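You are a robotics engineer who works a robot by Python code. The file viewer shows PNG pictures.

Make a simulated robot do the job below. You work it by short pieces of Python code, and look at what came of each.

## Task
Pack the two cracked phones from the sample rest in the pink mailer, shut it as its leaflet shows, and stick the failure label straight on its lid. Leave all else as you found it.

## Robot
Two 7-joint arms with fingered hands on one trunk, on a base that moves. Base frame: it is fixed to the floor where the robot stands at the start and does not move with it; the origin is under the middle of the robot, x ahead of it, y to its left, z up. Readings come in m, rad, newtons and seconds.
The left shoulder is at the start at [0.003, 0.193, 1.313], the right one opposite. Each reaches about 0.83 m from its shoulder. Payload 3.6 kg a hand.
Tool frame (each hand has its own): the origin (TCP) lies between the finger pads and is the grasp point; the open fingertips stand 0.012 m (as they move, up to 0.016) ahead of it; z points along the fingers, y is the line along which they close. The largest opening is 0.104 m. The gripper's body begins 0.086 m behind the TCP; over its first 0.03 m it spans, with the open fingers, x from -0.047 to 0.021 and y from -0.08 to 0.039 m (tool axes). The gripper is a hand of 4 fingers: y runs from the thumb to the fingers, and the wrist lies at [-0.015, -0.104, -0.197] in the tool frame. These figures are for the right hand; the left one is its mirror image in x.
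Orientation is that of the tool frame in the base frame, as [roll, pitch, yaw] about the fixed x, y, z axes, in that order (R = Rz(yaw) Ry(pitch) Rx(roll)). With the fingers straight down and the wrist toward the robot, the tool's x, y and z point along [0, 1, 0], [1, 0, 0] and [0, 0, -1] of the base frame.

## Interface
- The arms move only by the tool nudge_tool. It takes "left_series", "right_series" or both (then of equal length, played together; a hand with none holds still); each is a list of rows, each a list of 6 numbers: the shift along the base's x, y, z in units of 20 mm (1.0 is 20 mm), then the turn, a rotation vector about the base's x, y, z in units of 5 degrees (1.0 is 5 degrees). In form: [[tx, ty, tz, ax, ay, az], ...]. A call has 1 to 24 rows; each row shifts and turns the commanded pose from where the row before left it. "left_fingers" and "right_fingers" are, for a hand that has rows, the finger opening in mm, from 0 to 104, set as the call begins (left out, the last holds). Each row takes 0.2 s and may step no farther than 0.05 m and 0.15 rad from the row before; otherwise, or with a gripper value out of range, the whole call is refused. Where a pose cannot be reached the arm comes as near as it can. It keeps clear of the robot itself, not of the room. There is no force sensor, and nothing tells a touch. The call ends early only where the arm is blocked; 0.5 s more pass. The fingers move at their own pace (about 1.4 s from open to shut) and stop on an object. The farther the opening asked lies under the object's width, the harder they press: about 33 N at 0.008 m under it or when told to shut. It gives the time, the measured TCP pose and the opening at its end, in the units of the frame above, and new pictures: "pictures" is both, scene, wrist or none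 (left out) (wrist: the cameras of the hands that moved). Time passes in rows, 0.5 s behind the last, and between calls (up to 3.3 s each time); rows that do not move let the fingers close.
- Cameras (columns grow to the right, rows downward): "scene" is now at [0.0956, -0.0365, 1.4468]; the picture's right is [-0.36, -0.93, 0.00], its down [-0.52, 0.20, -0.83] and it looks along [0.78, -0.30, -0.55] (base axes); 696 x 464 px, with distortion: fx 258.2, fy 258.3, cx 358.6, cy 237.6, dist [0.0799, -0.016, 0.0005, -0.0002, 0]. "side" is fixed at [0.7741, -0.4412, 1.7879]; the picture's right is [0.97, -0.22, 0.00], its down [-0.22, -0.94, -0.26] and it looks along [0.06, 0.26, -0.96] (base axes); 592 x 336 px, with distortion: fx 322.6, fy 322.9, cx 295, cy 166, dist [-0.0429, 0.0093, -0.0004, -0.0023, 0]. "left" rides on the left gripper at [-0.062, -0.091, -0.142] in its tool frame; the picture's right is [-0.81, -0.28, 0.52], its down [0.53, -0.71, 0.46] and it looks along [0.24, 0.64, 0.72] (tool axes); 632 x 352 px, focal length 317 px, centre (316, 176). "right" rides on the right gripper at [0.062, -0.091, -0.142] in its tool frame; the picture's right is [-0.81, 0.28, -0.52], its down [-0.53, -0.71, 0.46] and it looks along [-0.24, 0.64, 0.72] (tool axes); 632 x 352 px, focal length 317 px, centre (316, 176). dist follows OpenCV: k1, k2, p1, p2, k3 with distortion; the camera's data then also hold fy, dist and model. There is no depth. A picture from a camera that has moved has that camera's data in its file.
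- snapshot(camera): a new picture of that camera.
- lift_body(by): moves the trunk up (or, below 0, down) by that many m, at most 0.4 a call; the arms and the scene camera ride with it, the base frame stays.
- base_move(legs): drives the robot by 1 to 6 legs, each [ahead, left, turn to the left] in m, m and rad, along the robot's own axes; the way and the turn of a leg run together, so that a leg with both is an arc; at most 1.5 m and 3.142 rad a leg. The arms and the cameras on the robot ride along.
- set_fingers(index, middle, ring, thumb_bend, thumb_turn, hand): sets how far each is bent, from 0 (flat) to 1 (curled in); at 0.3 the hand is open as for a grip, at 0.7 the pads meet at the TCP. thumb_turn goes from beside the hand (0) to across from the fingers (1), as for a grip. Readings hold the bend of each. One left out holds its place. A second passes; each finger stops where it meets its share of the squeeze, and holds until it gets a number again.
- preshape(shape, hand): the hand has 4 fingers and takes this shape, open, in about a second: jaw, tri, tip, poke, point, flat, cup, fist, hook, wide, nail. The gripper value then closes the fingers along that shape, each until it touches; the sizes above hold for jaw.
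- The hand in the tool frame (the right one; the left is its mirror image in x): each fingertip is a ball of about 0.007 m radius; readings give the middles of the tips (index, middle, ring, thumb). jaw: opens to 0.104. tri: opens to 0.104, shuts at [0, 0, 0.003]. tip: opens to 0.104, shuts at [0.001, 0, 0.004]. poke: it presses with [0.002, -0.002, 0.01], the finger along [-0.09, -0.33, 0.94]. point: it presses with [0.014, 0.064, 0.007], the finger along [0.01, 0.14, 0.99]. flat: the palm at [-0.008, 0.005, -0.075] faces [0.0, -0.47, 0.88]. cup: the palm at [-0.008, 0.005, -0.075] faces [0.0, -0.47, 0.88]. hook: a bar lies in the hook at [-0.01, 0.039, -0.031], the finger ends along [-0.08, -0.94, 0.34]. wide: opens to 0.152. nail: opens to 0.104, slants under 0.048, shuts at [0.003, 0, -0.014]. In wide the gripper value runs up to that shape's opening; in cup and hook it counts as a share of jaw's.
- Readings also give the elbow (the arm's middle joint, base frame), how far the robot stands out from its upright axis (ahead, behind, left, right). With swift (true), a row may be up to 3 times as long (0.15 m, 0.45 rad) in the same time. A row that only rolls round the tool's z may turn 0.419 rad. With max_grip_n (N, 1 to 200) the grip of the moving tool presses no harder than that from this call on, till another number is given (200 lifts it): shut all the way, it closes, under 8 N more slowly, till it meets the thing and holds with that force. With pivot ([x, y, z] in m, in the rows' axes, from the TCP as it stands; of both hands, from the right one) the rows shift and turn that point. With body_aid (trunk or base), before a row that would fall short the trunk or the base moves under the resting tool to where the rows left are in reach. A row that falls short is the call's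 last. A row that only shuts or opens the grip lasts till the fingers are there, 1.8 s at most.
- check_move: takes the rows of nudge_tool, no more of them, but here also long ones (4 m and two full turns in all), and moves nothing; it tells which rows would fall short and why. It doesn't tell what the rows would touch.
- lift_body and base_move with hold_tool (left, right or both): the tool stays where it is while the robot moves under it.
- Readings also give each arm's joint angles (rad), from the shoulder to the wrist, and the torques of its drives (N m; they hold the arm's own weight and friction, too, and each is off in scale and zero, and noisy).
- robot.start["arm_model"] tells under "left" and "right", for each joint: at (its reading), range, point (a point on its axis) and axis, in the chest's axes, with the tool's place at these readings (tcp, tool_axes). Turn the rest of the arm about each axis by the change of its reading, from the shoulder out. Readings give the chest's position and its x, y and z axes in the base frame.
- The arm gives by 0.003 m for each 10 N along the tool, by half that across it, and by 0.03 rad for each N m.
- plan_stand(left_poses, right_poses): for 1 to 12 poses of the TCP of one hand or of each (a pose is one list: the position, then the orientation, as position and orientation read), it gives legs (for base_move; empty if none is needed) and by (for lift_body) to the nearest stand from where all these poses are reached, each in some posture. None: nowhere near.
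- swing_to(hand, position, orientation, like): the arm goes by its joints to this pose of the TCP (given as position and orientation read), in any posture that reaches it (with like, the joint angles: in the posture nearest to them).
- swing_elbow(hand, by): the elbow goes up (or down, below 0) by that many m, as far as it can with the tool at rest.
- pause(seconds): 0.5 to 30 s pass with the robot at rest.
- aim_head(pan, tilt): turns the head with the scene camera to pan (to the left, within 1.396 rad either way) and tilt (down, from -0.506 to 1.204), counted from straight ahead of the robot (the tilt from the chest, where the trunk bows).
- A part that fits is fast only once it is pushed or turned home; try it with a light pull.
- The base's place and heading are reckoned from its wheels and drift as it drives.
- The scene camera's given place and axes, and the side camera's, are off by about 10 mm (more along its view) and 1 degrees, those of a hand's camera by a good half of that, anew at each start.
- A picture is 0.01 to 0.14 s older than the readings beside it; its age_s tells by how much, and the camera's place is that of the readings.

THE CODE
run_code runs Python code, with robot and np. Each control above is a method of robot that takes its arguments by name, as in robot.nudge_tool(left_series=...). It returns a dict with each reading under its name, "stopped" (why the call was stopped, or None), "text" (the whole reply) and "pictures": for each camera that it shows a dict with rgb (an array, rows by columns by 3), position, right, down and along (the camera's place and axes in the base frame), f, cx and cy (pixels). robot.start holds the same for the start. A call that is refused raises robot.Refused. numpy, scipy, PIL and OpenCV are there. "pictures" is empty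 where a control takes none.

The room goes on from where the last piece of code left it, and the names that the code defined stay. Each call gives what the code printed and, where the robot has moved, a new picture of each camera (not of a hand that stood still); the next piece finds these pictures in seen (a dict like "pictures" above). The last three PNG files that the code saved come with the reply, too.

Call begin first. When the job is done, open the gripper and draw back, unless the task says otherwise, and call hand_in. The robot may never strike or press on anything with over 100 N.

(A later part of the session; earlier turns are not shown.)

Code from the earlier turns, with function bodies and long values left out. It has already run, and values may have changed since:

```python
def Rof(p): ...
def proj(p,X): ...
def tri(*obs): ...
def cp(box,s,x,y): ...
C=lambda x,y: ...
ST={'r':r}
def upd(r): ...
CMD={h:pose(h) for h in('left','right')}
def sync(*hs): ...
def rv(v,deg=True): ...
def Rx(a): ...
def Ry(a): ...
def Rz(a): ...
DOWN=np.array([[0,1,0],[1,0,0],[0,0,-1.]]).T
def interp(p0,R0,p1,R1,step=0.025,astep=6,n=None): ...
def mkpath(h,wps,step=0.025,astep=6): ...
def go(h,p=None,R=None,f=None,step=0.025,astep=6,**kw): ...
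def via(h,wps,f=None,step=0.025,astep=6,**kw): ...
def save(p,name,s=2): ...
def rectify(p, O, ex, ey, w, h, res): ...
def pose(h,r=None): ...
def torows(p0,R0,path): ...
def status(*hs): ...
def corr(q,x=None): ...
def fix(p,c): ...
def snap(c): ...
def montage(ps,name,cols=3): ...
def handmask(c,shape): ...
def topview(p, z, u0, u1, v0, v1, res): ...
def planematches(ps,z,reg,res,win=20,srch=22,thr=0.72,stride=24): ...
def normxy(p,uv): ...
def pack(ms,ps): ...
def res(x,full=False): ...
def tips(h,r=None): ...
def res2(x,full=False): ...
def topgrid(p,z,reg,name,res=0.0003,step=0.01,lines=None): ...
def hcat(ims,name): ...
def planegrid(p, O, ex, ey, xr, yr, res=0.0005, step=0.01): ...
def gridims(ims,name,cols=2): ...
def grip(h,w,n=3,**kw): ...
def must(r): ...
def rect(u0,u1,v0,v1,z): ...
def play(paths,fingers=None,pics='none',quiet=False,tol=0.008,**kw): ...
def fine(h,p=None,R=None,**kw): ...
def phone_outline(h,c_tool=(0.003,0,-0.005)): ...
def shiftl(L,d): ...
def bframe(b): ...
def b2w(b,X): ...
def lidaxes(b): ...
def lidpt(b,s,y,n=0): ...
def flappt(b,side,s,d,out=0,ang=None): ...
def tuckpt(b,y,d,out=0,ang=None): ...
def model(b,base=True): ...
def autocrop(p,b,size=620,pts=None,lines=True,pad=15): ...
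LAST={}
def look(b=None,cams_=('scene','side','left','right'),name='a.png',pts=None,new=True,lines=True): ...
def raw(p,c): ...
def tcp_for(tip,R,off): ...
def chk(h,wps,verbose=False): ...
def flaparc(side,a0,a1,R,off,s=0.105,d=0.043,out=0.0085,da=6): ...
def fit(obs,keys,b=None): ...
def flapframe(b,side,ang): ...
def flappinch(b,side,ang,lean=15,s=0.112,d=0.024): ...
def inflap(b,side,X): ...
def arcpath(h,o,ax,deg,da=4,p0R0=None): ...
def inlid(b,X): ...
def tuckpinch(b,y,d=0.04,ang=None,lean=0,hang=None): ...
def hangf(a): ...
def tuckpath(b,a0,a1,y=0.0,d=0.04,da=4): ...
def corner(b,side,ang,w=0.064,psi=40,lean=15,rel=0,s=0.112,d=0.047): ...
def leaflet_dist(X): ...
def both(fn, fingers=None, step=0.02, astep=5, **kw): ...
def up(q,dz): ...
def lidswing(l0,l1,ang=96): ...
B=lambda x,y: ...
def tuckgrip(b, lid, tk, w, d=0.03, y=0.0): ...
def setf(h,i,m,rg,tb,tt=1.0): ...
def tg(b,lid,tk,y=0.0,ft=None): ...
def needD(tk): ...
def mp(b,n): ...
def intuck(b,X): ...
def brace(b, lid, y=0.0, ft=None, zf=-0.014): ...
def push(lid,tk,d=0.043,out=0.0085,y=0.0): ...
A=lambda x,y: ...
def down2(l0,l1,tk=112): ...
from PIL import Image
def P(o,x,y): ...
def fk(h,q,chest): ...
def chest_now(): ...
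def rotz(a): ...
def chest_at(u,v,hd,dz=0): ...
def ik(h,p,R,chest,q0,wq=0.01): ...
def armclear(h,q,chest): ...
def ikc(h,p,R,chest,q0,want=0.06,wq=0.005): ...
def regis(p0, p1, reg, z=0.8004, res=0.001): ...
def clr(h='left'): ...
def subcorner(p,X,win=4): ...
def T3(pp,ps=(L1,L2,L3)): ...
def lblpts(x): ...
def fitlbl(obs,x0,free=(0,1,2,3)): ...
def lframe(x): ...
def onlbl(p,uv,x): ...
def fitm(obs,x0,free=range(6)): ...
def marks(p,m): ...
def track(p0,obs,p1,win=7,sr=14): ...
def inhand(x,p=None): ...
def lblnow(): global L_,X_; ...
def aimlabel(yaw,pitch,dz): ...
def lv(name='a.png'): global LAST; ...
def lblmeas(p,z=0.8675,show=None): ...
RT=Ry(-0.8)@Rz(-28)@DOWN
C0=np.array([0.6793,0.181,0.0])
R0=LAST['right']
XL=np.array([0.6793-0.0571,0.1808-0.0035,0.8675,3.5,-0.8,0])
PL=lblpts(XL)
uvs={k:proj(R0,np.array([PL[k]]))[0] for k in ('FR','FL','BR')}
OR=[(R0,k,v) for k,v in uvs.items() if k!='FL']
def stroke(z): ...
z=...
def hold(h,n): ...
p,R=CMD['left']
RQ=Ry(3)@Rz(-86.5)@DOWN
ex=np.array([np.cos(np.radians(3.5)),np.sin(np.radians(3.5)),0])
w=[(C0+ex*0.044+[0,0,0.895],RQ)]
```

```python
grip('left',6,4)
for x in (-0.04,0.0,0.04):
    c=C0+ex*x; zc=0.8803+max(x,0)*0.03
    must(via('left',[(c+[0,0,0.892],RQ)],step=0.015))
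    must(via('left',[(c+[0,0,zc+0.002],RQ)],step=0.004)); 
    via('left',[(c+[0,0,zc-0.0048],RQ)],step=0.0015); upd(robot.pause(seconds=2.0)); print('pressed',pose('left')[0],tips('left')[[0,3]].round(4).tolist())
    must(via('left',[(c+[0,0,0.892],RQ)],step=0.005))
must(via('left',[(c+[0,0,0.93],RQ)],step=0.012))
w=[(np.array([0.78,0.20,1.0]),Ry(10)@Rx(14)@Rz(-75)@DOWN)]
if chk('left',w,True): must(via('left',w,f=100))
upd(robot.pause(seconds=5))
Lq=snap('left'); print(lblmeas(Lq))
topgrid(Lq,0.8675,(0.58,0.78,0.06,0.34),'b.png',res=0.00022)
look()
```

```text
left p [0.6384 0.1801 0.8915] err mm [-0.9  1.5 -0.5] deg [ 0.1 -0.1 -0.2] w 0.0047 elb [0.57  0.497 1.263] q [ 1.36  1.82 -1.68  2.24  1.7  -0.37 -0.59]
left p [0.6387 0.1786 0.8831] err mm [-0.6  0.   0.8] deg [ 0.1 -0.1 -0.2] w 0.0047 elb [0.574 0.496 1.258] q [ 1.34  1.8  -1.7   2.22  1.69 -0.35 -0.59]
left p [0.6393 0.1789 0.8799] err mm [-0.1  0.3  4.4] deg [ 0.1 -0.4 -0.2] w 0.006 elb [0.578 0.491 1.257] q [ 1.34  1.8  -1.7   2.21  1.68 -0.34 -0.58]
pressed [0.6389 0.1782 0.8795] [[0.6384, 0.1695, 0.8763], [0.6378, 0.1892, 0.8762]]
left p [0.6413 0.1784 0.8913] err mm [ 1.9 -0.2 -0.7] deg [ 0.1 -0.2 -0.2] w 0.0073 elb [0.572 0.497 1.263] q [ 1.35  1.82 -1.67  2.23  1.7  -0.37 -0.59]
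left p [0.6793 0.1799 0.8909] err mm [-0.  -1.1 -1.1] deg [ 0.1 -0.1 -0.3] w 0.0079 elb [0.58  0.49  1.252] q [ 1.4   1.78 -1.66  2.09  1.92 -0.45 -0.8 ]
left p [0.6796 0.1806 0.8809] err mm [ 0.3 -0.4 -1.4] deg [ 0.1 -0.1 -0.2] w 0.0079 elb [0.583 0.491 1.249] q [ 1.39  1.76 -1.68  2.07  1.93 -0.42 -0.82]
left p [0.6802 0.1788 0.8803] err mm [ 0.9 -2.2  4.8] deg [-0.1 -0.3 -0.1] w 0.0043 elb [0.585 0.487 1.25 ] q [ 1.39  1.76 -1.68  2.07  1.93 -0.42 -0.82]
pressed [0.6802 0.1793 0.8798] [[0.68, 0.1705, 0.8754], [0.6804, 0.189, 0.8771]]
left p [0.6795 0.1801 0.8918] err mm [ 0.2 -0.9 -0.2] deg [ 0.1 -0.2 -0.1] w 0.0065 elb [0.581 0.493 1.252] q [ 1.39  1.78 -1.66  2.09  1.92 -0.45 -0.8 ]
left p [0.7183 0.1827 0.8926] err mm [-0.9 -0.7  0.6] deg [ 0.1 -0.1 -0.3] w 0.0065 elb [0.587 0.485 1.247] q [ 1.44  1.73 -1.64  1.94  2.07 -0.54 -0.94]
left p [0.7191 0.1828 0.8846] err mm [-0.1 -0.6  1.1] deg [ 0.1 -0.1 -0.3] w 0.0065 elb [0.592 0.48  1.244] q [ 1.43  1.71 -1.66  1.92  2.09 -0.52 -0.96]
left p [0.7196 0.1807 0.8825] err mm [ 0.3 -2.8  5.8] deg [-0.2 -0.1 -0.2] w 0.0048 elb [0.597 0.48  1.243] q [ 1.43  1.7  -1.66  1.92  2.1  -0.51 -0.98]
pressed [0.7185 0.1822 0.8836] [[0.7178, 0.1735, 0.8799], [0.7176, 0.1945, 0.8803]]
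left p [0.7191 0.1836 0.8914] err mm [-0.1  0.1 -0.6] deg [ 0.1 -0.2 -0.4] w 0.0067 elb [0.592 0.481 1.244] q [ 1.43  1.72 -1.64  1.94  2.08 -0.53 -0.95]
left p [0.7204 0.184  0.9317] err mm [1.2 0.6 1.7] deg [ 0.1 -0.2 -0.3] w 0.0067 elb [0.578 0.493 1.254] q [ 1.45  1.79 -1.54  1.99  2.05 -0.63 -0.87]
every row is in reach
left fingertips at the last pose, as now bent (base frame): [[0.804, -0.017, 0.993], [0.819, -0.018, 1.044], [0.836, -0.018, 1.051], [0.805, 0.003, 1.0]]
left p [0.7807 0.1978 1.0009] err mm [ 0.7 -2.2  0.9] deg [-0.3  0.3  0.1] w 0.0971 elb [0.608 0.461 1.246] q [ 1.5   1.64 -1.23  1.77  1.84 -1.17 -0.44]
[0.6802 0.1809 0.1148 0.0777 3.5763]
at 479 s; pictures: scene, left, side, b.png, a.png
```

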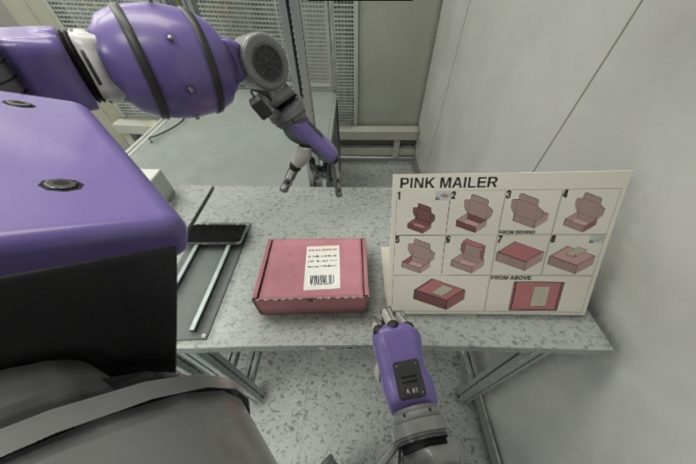

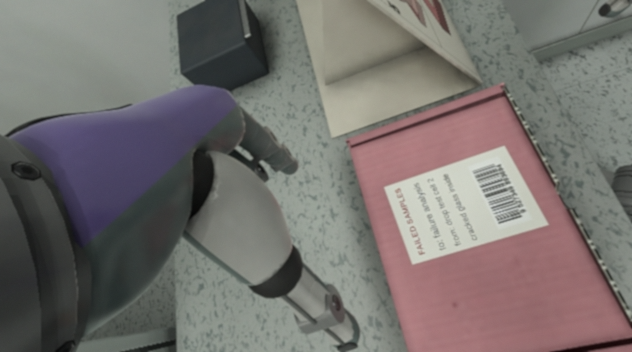

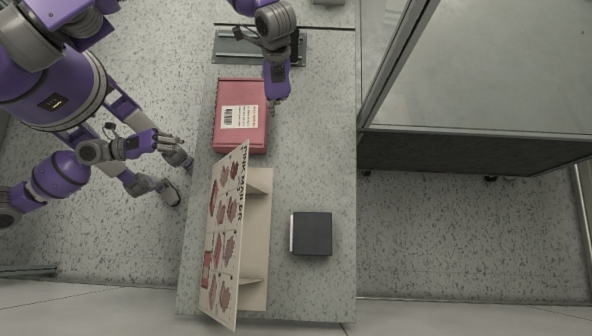

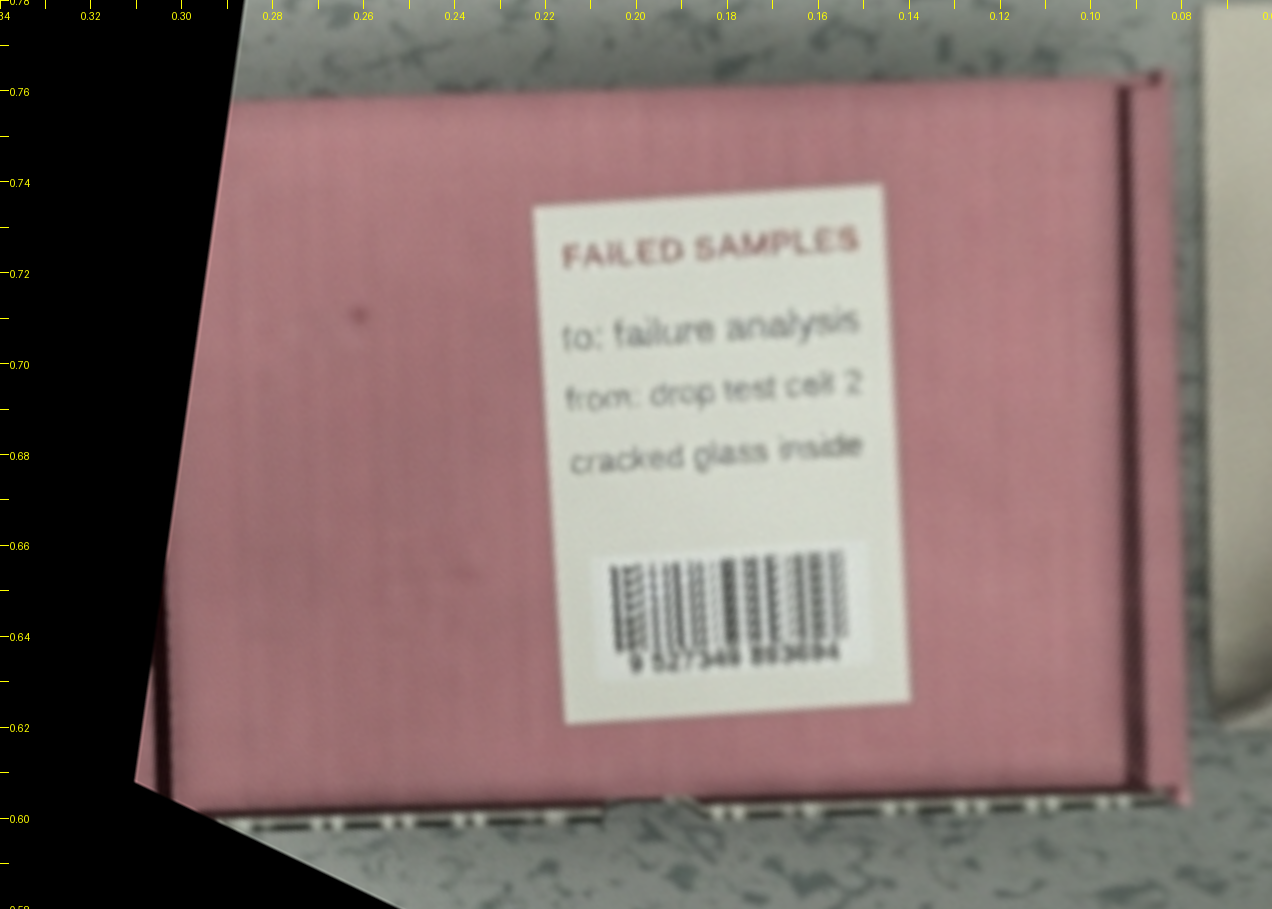

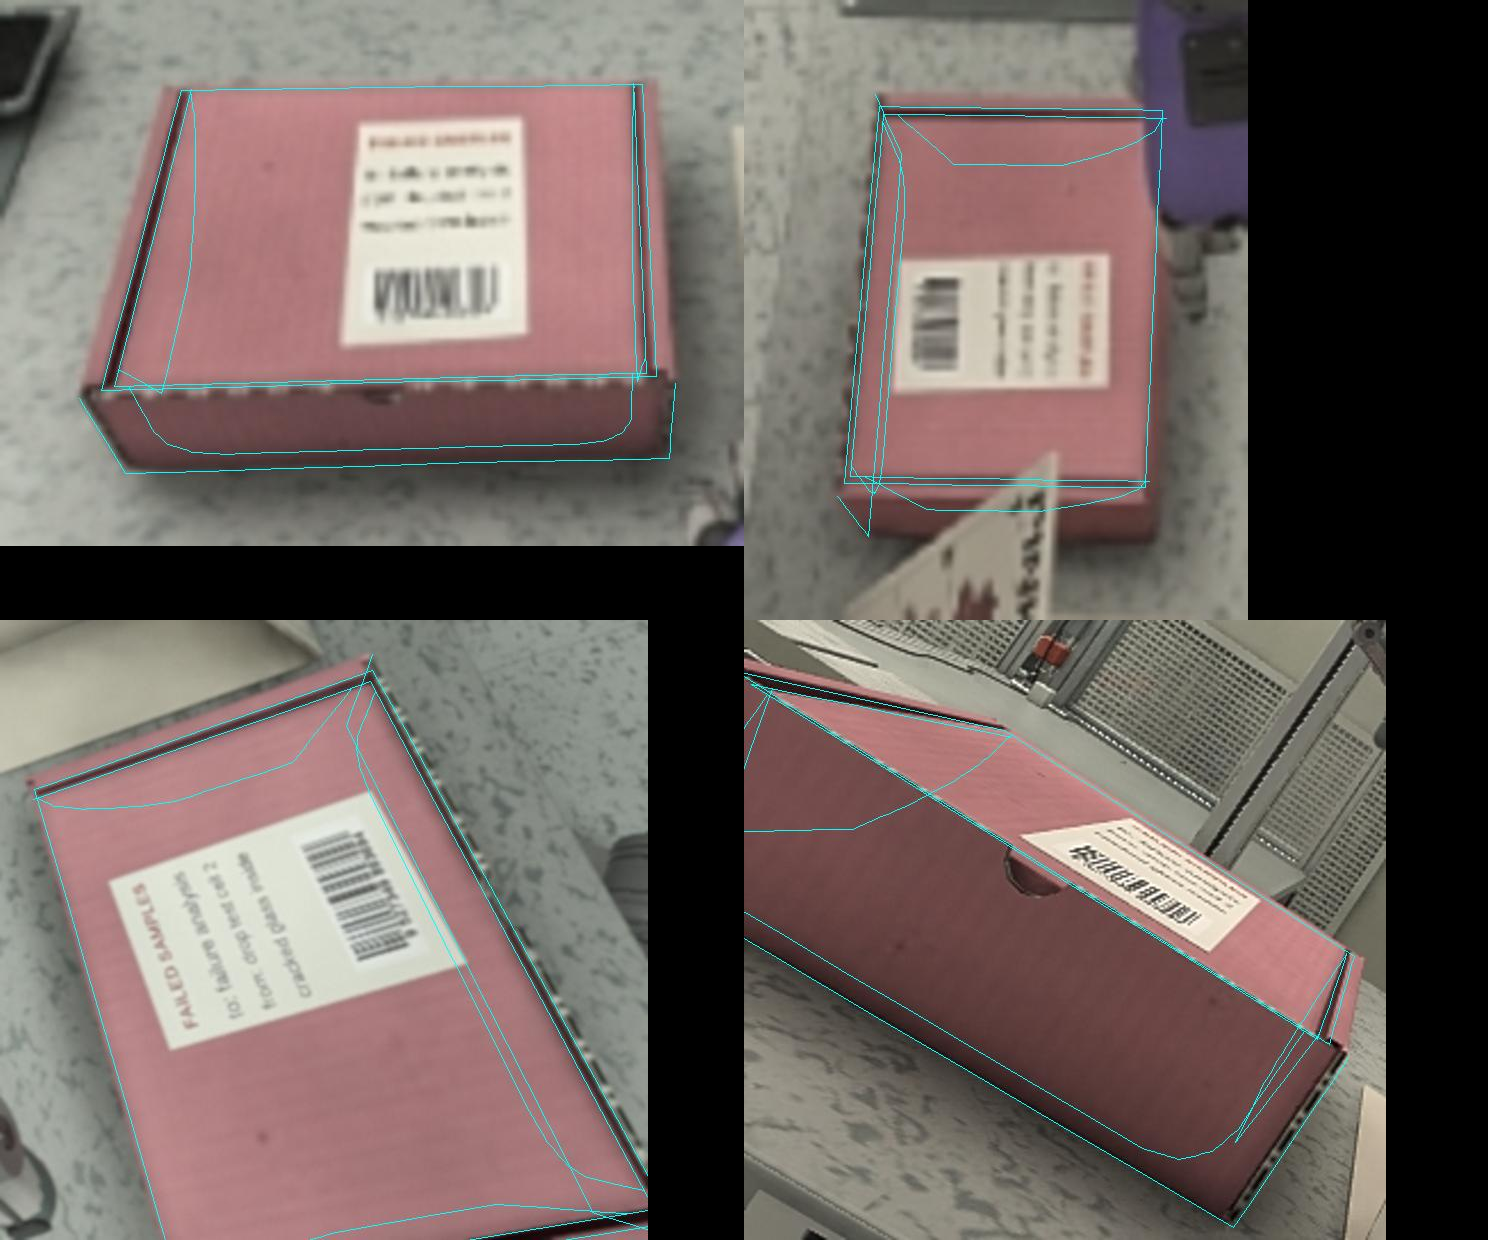

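```python
must(via('right',[(np.array([0.46,-0.03,0.93]),Rz(0)@Ry(-45)@DOWN)]))
must(via('left',[(np.array([0.70,0.26,1.03]),Rz(-60)@DOWN)]))
upd(robot.preshape(shape='jaw',hand='left')); upd(robot.preshape(shape='jaw',hand='right'))
hd=ST['r']['robot x, y, heading'][2]+np.radians(15)
d=rotz(-hd)@np.array([-0.24,0.0,0])
r=upd(robot.base_move(legs=[[float(d[0]),float(d[1]),0]])); sync(); print(r['stopped'],r['robot x, y, heading']); status()
upd(robot.aim_head(pan=0.8,tilt=0.6))
r=upd(robot.pause(seconds=8)); print(r['left_grip_width'],r['right_grip_width'])
D=snap('side'); S=snap('scene')
d0=robot.start['pictures']['side']['rgb']
M=Image.new('RGB',(1200,1010))
for i,im in enumerate((d0,D['rgb'])): M.paste(Image.fromarray(im).crop((170,0,370,336)).resize((600,1008),Image.LANCZOS),(i*600,0))
M.save('a.png')
Image.fromarray(S['rgb']).resize((1392,928),Image.LANCZOS).save('b.png')
Image.fromarray(robot.start['pictures']['scene']['rgb']).resize((1392,928),Image.LANCZOS).save('c.png')
```

```text
right p [ 0.4574 -0.0281  0.9294] err mm [-2.6  1.9 -0.6] deg [ 0.1 -0.1  0.3] w 0.0 elb [-0.006 -0.19   0.996] q [ 0.48  0.78 -1.23  2.38 -0.84 -0.6   1.2 ]
left p [0.6997 0.2601 1.0285] err mm [-0.3  0.1 -1.5] deg [-0.1 -0.2 -0.1] w 0.0975 elb [0.453 0.547 1.299] q [ 1.59  2.25 -1.44  2.3   1.83 -0.68 -0.32]
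None [0.0086, 0.1554, -1.05]
left p [0.4609 0.261  1.0302] err mm [0. 0. 0.] deg [0. 0. 0.] w 0.0953 elb [0.215 0.55  1.301] q [ 1.59  2.25 -1.44  2.3   1.84 -0.69 -0.32]
right p [ 0.2178 -0.0267  0.93  ] err mm [0. 0. 0.] deg [0. 0. 0.] w 0.1027 elb [-0.245 -0.188  0.995] q [ 0.48  0.78 -1.23  2.39 -0.84 -0.6   1.19]
0.0953 0.1027
at 497 s; pictures: scene, right, left, side, a.png, b.png, c.png
```

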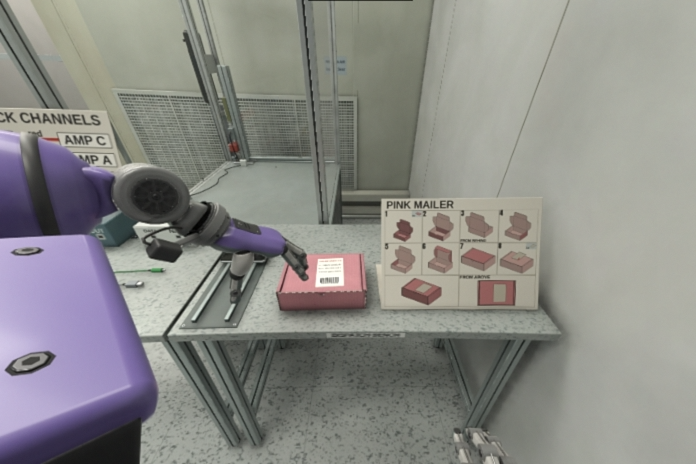

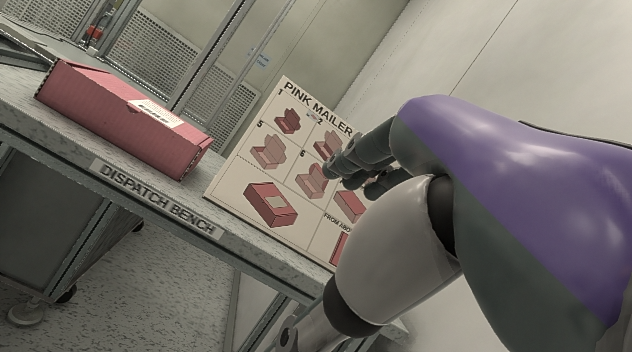

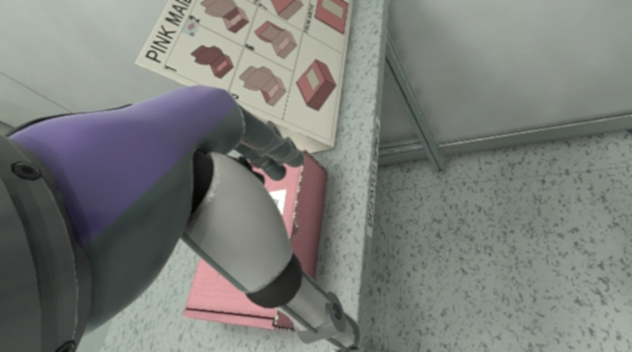

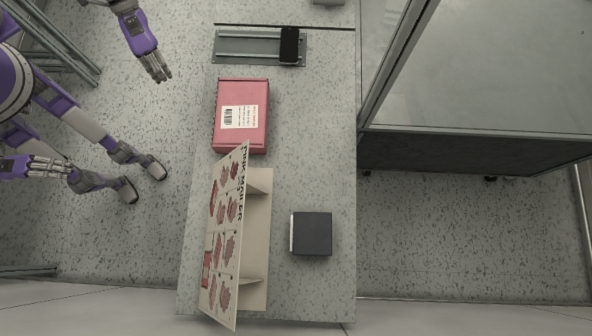

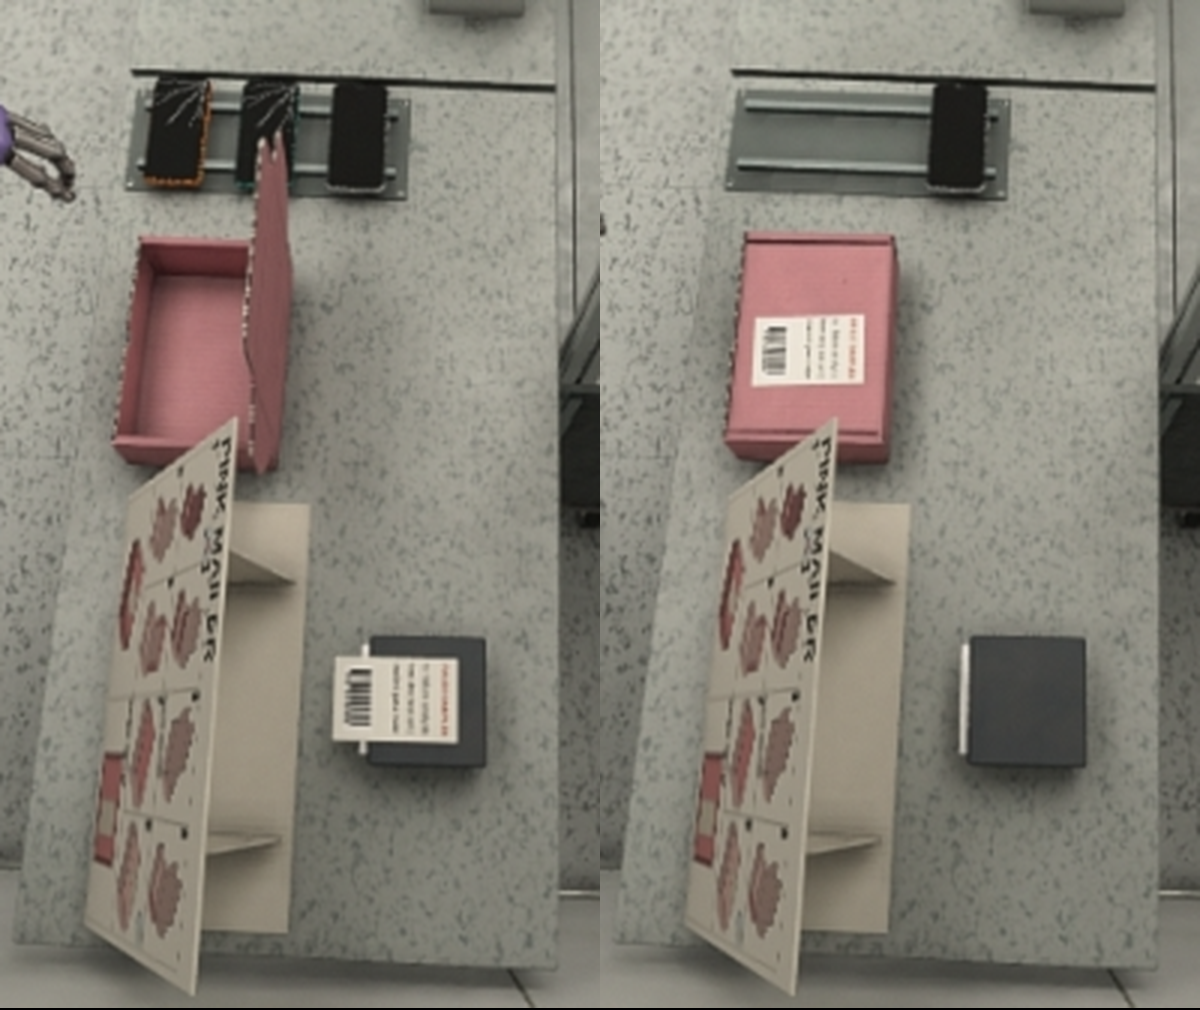

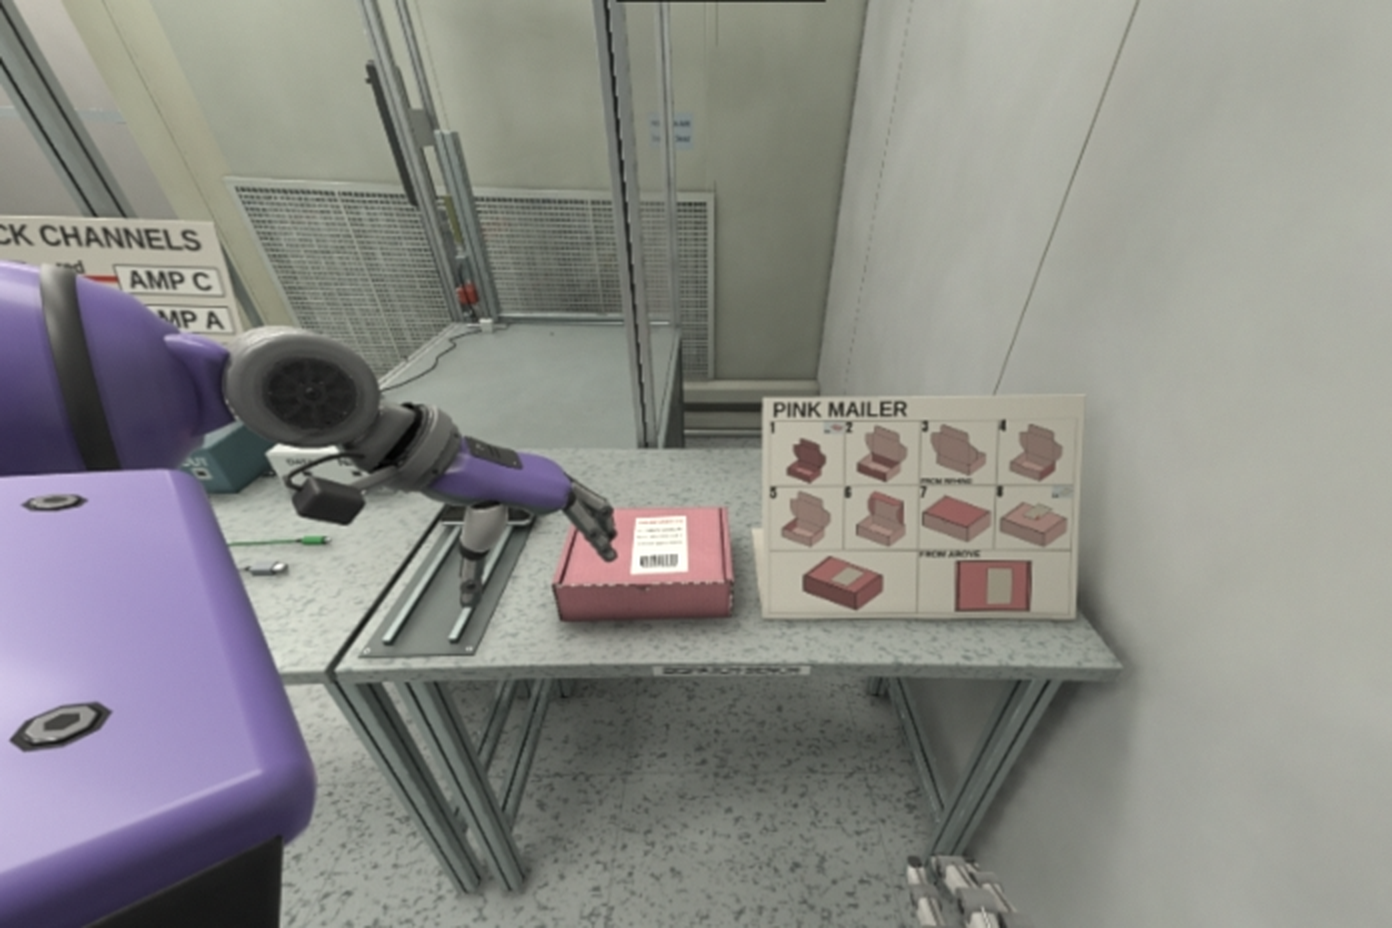

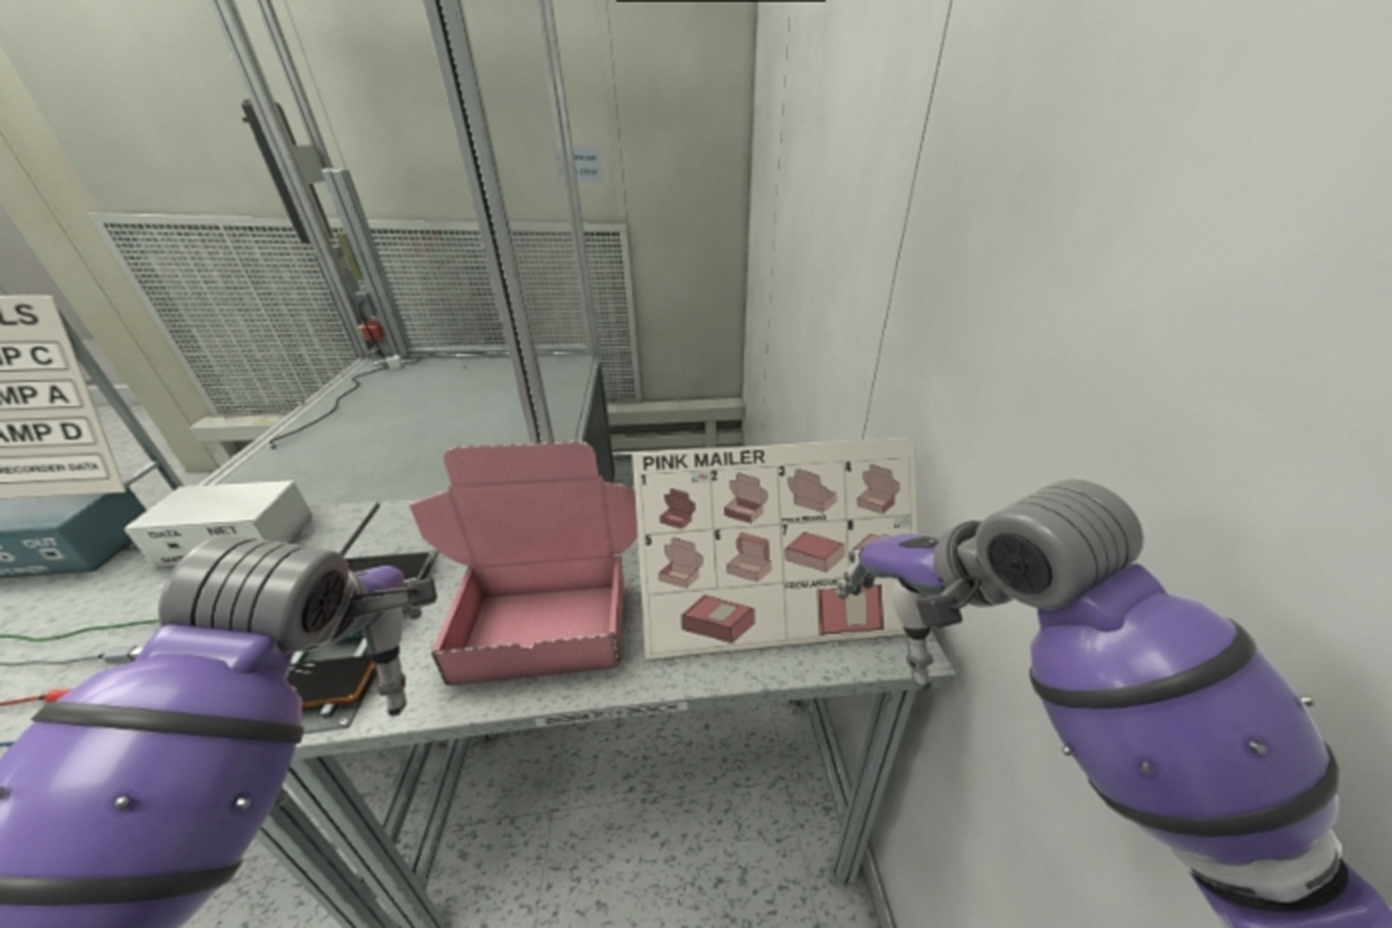

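Request:
hand_in()

```text
Handed in.
```

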